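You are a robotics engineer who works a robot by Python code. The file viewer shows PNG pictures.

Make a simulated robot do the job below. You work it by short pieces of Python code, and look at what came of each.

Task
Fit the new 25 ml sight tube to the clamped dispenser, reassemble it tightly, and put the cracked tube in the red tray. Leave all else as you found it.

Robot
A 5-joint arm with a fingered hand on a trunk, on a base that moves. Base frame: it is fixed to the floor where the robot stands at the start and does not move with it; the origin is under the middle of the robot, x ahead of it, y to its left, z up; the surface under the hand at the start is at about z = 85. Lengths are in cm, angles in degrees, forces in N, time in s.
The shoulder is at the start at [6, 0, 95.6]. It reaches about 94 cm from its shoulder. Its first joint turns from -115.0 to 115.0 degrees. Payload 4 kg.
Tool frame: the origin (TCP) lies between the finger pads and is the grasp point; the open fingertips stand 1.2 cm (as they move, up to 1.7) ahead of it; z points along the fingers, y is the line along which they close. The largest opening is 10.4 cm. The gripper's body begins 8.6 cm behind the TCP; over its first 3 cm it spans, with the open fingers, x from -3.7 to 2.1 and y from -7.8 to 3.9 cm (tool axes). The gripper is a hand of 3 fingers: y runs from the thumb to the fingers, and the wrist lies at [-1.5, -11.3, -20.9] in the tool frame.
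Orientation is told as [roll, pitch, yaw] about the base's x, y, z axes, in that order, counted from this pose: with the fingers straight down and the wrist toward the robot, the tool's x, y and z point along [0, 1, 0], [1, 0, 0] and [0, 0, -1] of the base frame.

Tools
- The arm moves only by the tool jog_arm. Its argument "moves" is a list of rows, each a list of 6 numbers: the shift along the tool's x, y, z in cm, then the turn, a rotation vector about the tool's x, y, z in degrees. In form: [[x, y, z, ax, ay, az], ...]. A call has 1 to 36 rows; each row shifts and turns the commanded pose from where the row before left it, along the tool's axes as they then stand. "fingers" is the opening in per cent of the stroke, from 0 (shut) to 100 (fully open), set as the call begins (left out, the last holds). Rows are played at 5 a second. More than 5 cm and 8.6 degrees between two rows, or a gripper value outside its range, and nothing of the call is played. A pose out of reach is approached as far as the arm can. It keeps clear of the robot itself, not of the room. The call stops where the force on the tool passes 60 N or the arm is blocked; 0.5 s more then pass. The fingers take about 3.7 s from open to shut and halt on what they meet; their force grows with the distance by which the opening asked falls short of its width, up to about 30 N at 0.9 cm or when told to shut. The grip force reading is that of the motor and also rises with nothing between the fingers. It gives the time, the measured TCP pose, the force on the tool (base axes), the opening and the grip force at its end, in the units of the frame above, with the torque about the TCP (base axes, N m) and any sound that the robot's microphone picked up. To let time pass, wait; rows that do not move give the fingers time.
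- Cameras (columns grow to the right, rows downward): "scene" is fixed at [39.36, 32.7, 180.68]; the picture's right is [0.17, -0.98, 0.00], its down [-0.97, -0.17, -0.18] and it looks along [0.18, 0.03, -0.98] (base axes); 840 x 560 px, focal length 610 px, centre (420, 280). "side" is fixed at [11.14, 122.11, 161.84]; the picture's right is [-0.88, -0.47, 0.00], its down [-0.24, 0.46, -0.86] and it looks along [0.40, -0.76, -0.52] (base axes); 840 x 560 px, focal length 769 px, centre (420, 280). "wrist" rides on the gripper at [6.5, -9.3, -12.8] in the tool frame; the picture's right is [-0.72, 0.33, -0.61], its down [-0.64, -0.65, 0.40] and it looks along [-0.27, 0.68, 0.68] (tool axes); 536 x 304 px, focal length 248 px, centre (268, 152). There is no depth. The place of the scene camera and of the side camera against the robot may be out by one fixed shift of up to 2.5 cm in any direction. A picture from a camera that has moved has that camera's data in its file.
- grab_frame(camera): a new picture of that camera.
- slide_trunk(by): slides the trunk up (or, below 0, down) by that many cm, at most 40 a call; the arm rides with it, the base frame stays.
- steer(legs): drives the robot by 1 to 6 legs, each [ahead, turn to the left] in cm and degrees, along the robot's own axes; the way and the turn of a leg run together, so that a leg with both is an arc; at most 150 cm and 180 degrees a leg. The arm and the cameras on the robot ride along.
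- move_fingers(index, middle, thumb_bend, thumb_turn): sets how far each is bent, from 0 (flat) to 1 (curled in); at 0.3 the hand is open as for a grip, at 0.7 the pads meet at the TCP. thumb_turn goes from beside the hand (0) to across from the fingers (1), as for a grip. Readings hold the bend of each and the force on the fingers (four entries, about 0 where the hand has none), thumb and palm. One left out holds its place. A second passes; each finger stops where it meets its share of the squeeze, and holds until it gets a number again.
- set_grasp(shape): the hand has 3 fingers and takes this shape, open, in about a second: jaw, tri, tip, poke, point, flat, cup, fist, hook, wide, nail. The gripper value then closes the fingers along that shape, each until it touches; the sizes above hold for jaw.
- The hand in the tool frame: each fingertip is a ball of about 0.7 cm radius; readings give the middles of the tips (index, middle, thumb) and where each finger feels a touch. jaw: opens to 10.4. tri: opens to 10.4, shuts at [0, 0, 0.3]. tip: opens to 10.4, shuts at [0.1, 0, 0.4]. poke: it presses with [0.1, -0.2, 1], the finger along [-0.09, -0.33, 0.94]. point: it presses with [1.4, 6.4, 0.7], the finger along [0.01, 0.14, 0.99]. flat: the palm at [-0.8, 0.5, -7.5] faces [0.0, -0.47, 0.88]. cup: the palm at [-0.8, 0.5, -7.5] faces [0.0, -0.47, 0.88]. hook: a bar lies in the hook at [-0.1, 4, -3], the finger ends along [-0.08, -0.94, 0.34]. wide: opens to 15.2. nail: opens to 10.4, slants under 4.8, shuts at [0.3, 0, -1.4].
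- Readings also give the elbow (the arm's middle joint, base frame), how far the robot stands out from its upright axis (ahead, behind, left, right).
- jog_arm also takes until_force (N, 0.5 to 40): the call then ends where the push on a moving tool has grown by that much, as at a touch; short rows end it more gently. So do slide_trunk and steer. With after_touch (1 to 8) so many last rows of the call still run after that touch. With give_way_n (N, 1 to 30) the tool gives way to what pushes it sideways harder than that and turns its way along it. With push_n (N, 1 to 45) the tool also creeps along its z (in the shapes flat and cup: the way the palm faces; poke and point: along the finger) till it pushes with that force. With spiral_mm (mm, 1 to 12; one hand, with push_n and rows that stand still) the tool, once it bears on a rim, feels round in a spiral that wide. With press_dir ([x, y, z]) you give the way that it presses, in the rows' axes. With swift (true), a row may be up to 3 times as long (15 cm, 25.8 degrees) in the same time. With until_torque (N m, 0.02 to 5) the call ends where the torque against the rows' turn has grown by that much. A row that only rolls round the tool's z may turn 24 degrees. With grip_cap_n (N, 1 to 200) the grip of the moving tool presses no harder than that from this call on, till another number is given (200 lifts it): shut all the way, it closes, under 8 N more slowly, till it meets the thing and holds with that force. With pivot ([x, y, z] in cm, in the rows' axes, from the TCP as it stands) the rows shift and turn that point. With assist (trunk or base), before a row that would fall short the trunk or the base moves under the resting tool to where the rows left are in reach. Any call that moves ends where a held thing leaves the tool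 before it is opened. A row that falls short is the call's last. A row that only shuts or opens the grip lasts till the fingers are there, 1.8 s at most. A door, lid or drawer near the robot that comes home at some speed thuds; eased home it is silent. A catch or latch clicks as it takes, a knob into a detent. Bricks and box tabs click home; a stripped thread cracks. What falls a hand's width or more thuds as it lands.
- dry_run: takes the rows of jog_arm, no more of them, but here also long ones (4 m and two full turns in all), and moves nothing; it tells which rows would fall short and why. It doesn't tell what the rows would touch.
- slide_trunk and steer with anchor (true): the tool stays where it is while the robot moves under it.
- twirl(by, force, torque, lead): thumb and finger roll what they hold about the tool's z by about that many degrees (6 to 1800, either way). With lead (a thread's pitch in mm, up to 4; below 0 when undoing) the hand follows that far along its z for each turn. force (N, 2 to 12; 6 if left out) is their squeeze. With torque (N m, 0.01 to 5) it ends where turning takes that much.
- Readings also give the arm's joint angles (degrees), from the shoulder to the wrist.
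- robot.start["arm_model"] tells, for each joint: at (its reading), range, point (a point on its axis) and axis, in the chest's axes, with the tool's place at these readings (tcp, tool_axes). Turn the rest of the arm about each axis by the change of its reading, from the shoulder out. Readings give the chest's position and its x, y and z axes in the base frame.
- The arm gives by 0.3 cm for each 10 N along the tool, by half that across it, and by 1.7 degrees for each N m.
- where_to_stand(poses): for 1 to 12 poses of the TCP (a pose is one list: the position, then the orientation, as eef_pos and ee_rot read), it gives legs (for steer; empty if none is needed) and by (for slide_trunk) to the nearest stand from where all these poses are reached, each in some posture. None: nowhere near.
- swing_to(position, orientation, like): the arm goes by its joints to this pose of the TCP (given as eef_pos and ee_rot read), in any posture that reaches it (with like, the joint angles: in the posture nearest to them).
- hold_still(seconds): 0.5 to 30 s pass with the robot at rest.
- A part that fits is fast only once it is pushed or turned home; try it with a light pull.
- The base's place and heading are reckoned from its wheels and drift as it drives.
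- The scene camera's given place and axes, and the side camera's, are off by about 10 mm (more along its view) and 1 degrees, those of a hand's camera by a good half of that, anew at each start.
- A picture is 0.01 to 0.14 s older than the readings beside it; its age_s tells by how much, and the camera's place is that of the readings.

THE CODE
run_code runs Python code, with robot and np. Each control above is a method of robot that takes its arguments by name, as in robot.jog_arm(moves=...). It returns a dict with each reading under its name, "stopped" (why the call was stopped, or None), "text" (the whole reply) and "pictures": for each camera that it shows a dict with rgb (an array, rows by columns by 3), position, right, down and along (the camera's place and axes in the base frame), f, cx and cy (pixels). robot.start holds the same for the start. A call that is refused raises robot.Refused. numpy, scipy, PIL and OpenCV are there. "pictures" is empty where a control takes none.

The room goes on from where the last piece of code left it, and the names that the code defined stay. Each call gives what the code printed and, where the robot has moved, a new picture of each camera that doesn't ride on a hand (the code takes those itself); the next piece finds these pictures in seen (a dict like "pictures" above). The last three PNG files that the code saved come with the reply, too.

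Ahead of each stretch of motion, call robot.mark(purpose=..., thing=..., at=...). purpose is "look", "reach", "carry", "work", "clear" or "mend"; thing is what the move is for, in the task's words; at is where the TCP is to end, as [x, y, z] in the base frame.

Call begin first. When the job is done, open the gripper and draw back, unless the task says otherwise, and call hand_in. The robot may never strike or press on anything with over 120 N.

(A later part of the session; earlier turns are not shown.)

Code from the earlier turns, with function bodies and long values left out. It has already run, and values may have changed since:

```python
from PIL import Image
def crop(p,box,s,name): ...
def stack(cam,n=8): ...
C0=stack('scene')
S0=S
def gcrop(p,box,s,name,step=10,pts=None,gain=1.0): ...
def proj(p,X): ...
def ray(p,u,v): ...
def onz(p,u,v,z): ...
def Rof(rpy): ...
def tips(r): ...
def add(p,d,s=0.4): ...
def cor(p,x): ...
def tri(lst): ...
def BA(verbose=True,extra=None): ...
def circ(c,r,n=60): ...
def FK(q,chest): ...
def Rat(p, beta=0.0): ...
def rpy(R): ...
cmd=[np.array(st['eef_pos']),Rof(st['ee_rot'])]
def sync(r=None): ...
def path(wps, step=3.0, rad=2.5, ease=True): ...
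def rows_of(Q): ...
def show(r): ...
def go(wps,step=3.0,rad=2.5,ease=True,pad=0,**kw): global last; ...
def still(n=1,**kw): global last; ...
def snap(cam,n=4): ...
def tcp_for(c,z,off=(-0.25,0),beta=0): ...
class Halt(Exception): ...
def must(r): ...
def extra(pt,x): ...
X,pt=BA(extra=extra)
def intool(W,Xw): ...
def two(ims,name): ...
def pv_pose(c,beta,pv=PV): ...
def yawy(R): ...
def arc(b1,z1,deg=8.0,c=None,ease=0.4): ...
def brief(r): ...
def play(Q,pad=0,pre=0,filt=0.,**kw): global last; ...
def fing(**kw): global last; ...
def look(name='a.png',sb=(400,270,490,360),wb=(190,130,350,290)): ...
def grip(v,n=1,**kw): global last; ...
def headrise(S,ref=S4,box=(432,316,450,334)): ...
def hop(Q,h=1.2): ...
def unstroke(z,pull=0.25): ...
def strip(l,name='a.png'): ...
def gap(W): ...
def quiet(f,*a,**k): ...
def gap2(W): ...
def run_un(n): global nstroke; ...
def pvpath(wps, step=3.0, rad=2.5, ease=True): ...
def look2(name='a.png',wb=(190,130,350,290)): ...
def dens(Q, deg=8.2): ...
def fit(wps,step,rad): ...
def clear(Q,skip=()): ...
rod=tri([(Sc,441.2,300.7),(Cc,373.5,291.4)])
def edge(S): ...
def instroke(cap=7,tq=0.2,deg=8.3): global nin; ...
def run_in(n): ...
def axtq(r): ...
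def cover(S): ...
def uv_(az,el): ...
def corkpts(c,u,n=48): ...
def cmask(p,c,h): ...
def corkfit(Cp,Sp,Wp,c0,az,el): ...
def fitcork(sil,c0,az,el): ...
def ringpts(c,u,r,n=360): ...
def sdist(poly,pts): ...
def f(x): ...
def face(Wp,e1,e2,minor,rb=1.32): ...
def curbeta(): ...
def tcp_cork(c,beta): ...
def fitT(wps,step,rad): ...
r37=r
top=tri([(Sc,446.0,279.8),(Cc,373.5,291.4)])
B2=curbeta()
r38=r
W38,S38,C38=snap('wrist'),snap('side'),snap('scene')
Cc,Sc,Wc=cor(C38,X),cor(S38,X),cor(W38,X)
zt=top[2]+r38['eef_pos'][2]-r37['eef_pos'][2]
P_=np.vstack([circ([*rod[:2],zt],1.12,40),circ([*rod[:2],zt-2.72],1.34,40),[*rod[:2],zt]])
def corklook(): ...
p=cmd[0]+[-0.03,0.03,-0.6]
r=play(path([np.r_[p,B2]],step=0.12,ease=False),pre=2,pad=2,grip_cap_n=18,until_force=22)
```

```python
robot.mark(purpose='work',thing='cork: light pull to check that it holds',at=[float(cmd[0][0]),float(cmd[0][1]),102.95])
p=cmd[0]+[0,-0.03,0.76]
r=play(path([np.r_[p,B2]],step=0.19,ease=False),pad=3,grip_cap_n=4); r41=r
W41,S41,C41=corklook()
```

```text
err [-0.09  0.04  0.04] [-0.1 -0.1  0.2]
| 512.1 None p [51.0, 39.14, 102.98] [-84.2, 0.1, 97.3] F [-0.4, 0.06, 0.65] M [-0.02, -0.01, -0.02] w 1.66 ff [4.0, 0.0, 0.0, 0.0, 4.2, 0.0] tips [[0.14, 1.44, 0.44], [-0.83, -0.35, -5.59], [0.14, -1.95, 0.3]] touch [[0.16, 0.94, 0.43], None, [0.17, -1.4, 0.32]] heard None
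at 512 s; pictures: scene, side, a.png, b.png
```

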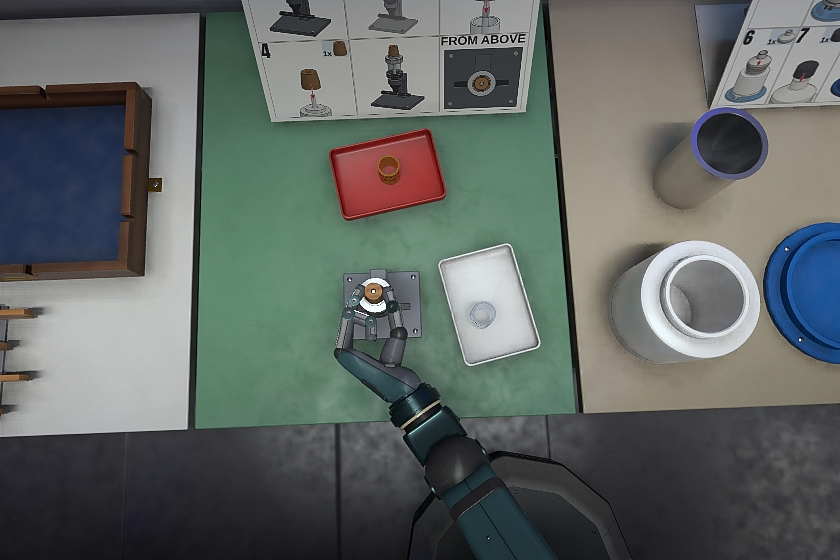

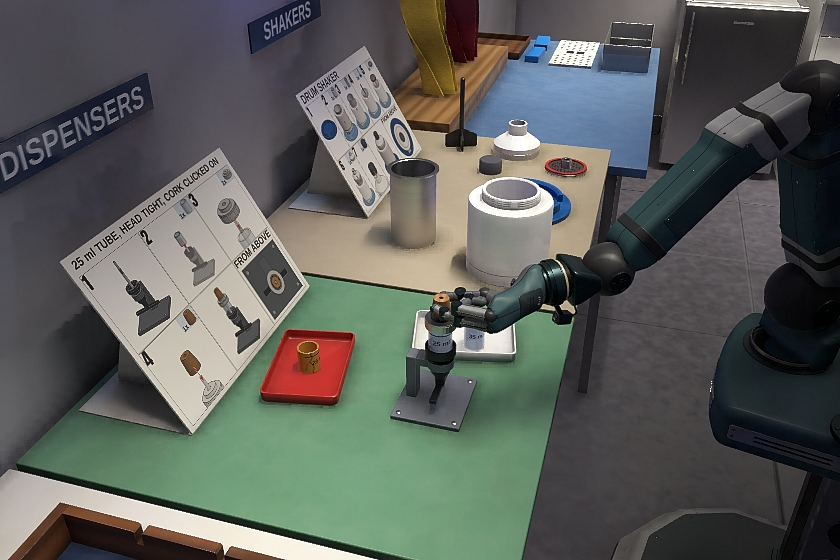

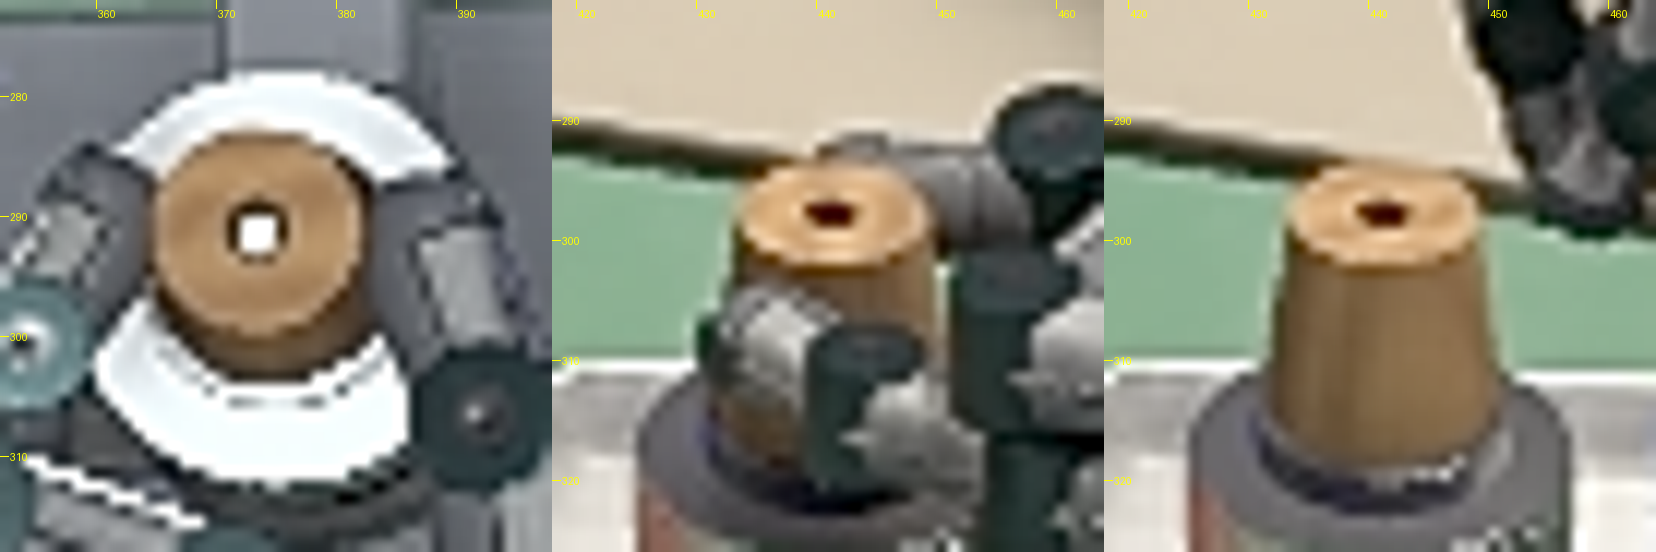

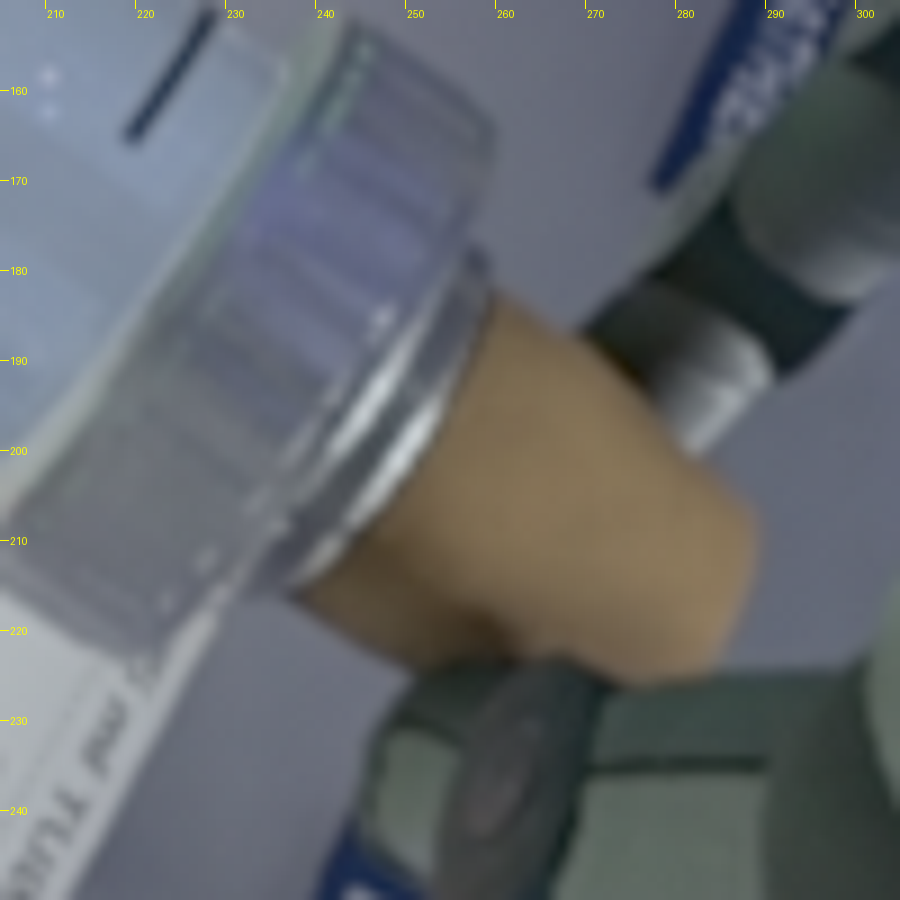

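```python
p=cmd[0]+[0,0,0.3]
r=play(path([np.r_[p,B2]],step=0.1,ease=False),pad=3); r42=r
W42,S42,C42=corklook()
```

```text
err [-0.12  0.22 -0.16] [-0.1 -0.1  0.2]
| 513.6 None p [50.97, 39.32, 103.08] [-84.2, 0.1, 97.3] F [-0.23, -0.48, -2.47] M [0.0, 0.0, -0.03] w 1.58 ff [3.6, 0.0, 0.1, 0.0, 4.1, 0.0] tips [[0.11, 1.25, 0.45], [-0.77, -0.29, -5.55], [0.16, -2.01, 0.29]] touch [[0.12, 0.8, 0.42], None, [0.12, -1.35, 0.3]] heard None
at 514 s; pictures: scene, side, a.png, b.png
```

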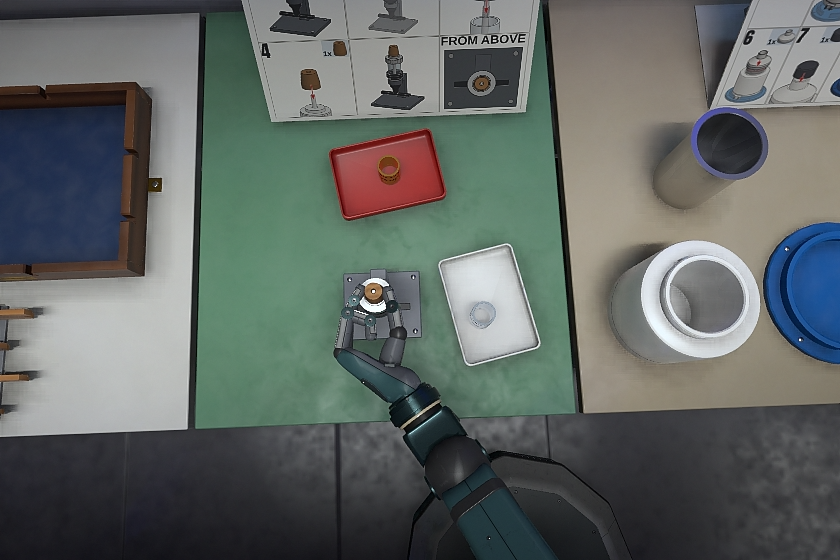

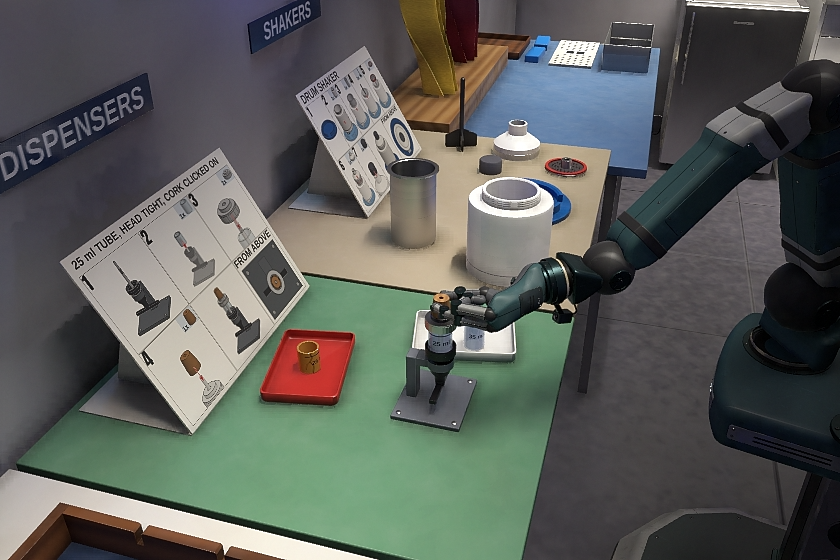

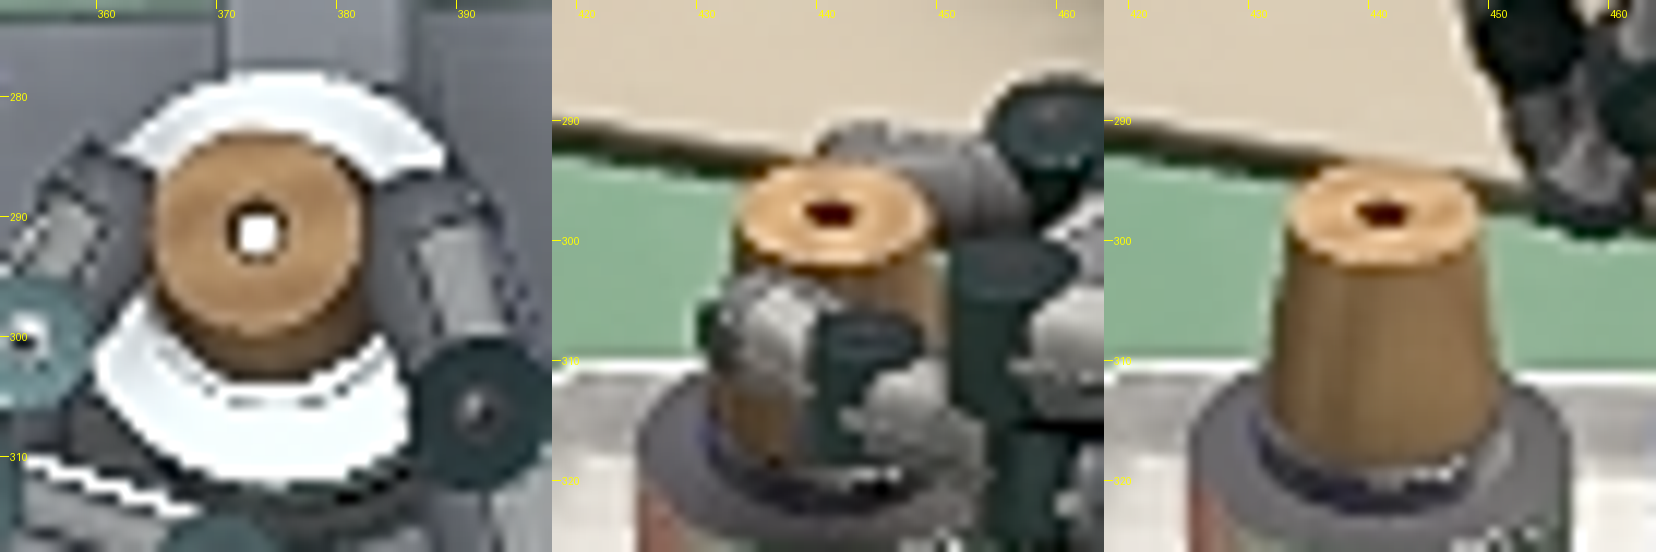

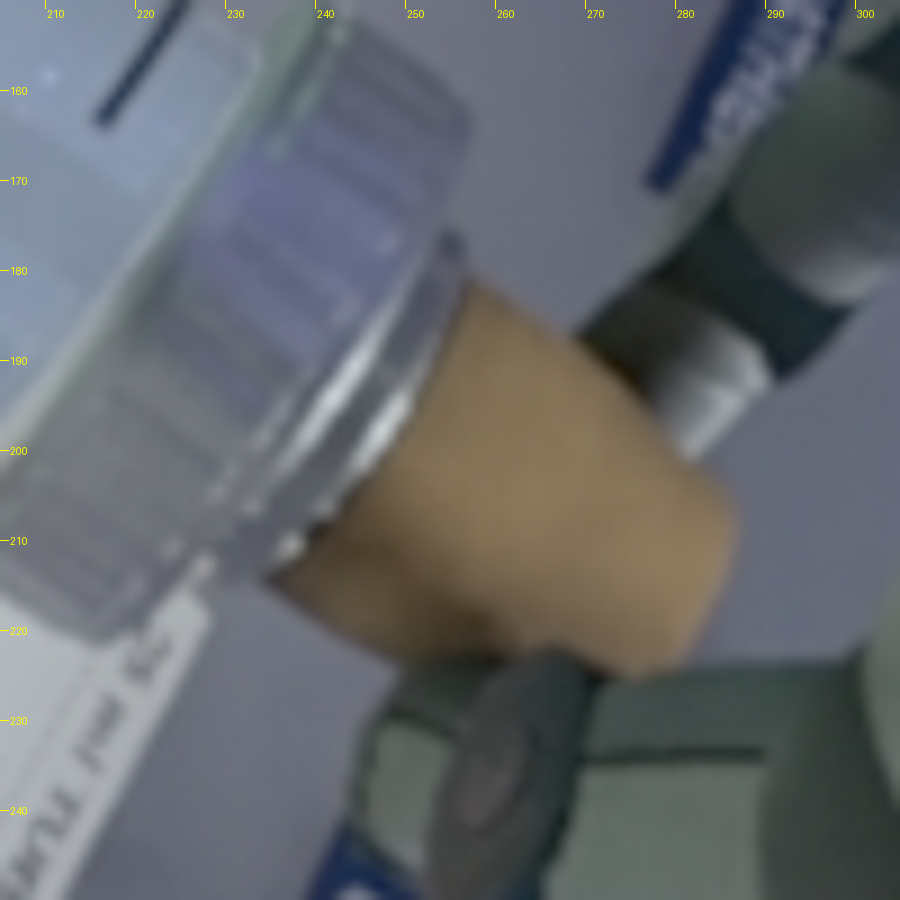

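```python
robot.mark(purpose='clear',thing='dispenser',at=[45.,32.,116.])
Q=fitT([[49.5,38.9,108,-82],[45,32,116,-62]],2.8,3); t=robot.dry_run(moves=rows_of(Q)[0])['text']; print(t)
if not t.startswith('every'): raise Halt(t)
must(grip(45))
r=must(play(Q,fingers=100))
SF,CF=snap('side',6),snap('scene',6)
two([gcrop(s,(400,285,520,385),6.5,None,gain=1.2) for s in(S0,SF)],'a.png')
two([gcrop(s,(310,115,560,375),3,None) for s in(C0,CF)],'b.png')
d=np.abs(CF['rgb']-C0['rgb']).max(2); Image.fromarray(np.clip(d*4,0,255).astype(np.uint8)).save('c.png')
```

```text
every row is in reach
fingertips at the last pose, as now bent (base frame): [[45.1, 33.4, 115.8], [40.3, 31.7, 119.3], [45.1, 30.1, 115.7]]
| 514.9 None p [50.98, 39.15, 103.13] [-84.2, 0.1, 97.3] F [-0.06, -0.14, -0.79] M [-0.03, -0.02, -0.01] w 4.59 ff [0.1, 0.1, 0.1, 0.0, 0.1, 0.0] tips [[-0.01, 3.12, 0.49], [-0.84, -0.42, -4.65], [0.09, -3.19, 0.25]] touch None heard None
  err [-0.19  0.11  0.03] [ 0.1 -0.1  0.2]
| 517.0 None p [44.81, 32.11, 116.03] [-62.1, -0.1, 92.4] F [0.3, 0.1, -0.2] M [-0.04, -0.01, 0.0] w 10.24 ff [0.0, 0.0, 0.0, 0.0, 0.0, 0.0] tips [[0.04, 5.76, 0.24], [-0.84, -0.42, -4.65], [-0.03, -5.82, 0.24]] touch None heard None
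at 517 s; pictures: scene, side, a.png, b.png, c.png
```

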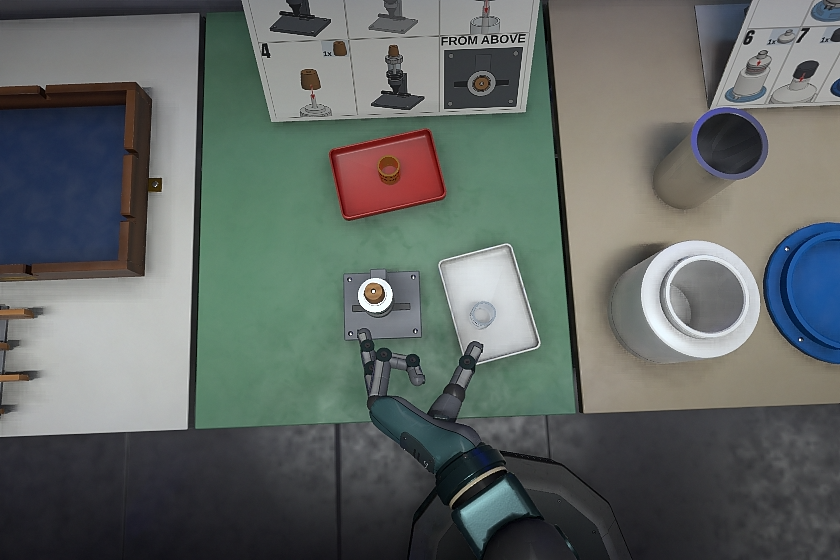

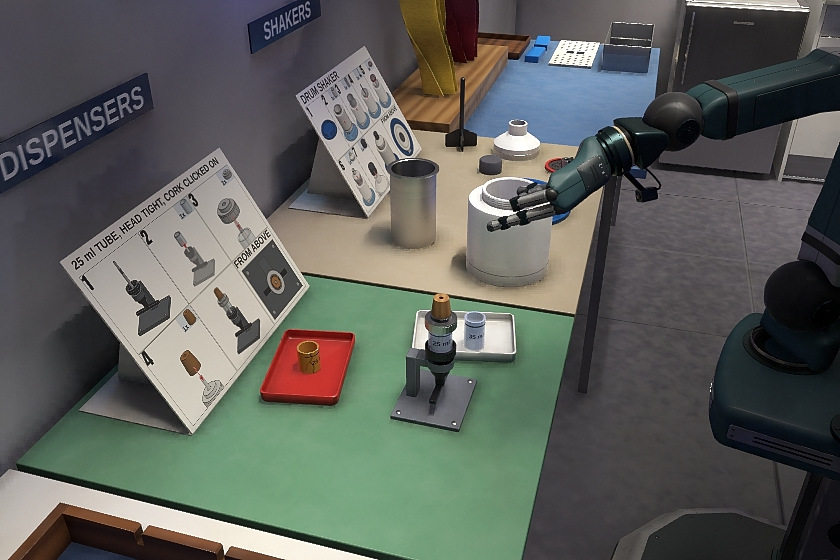

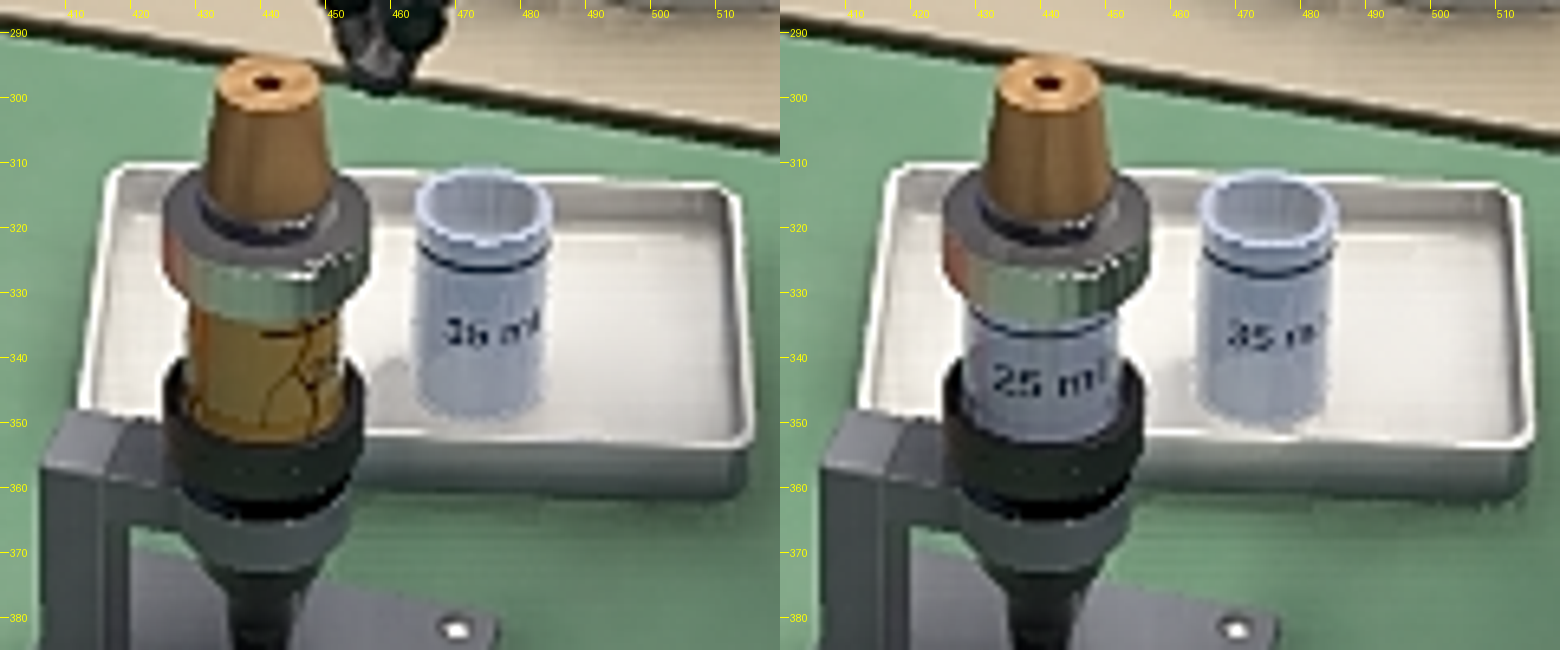

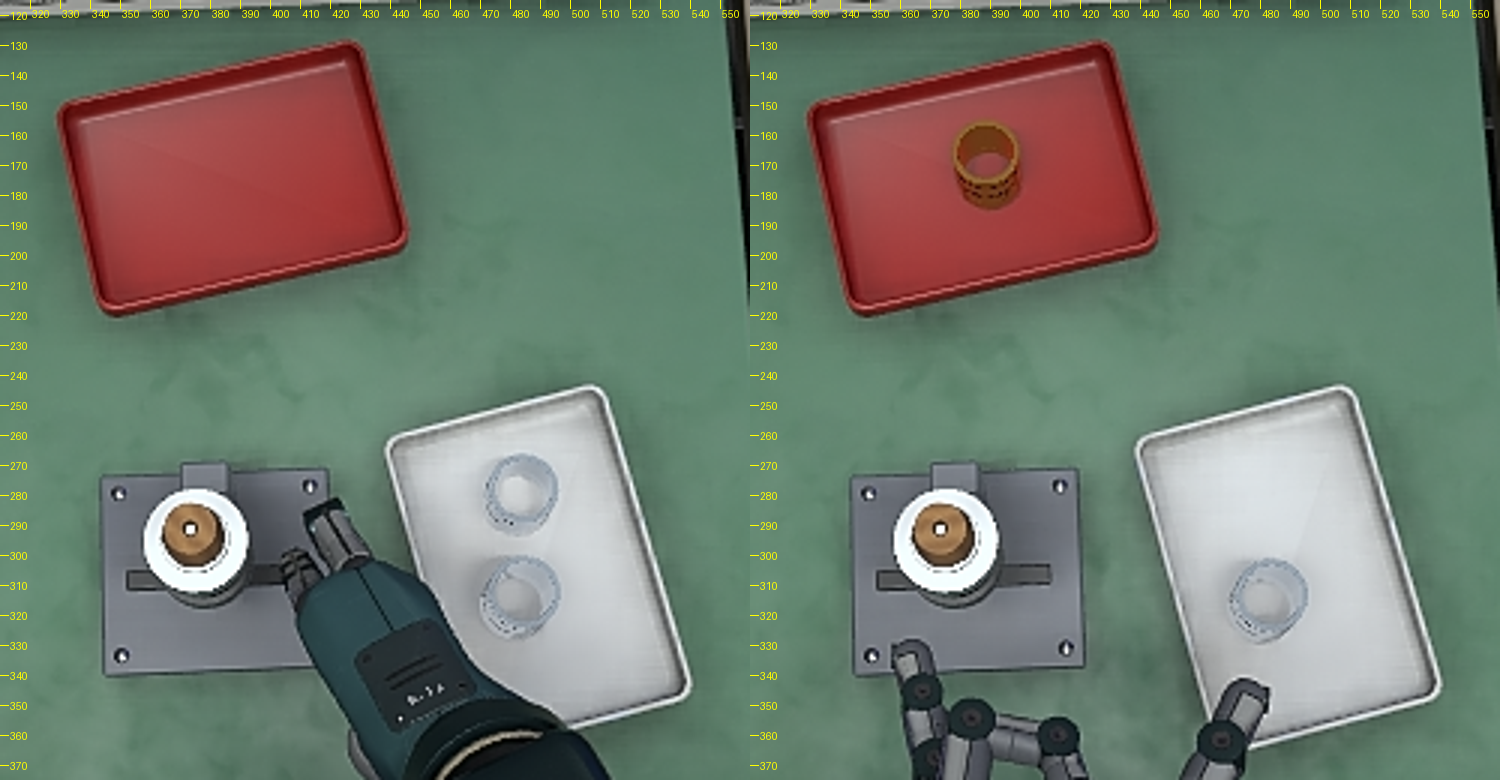

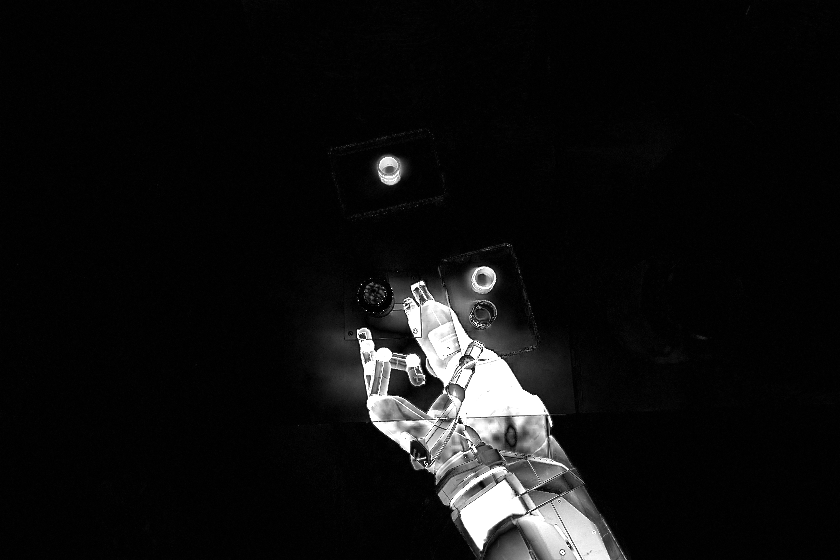

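Request:
hand_in()

```text
Handed in.
```

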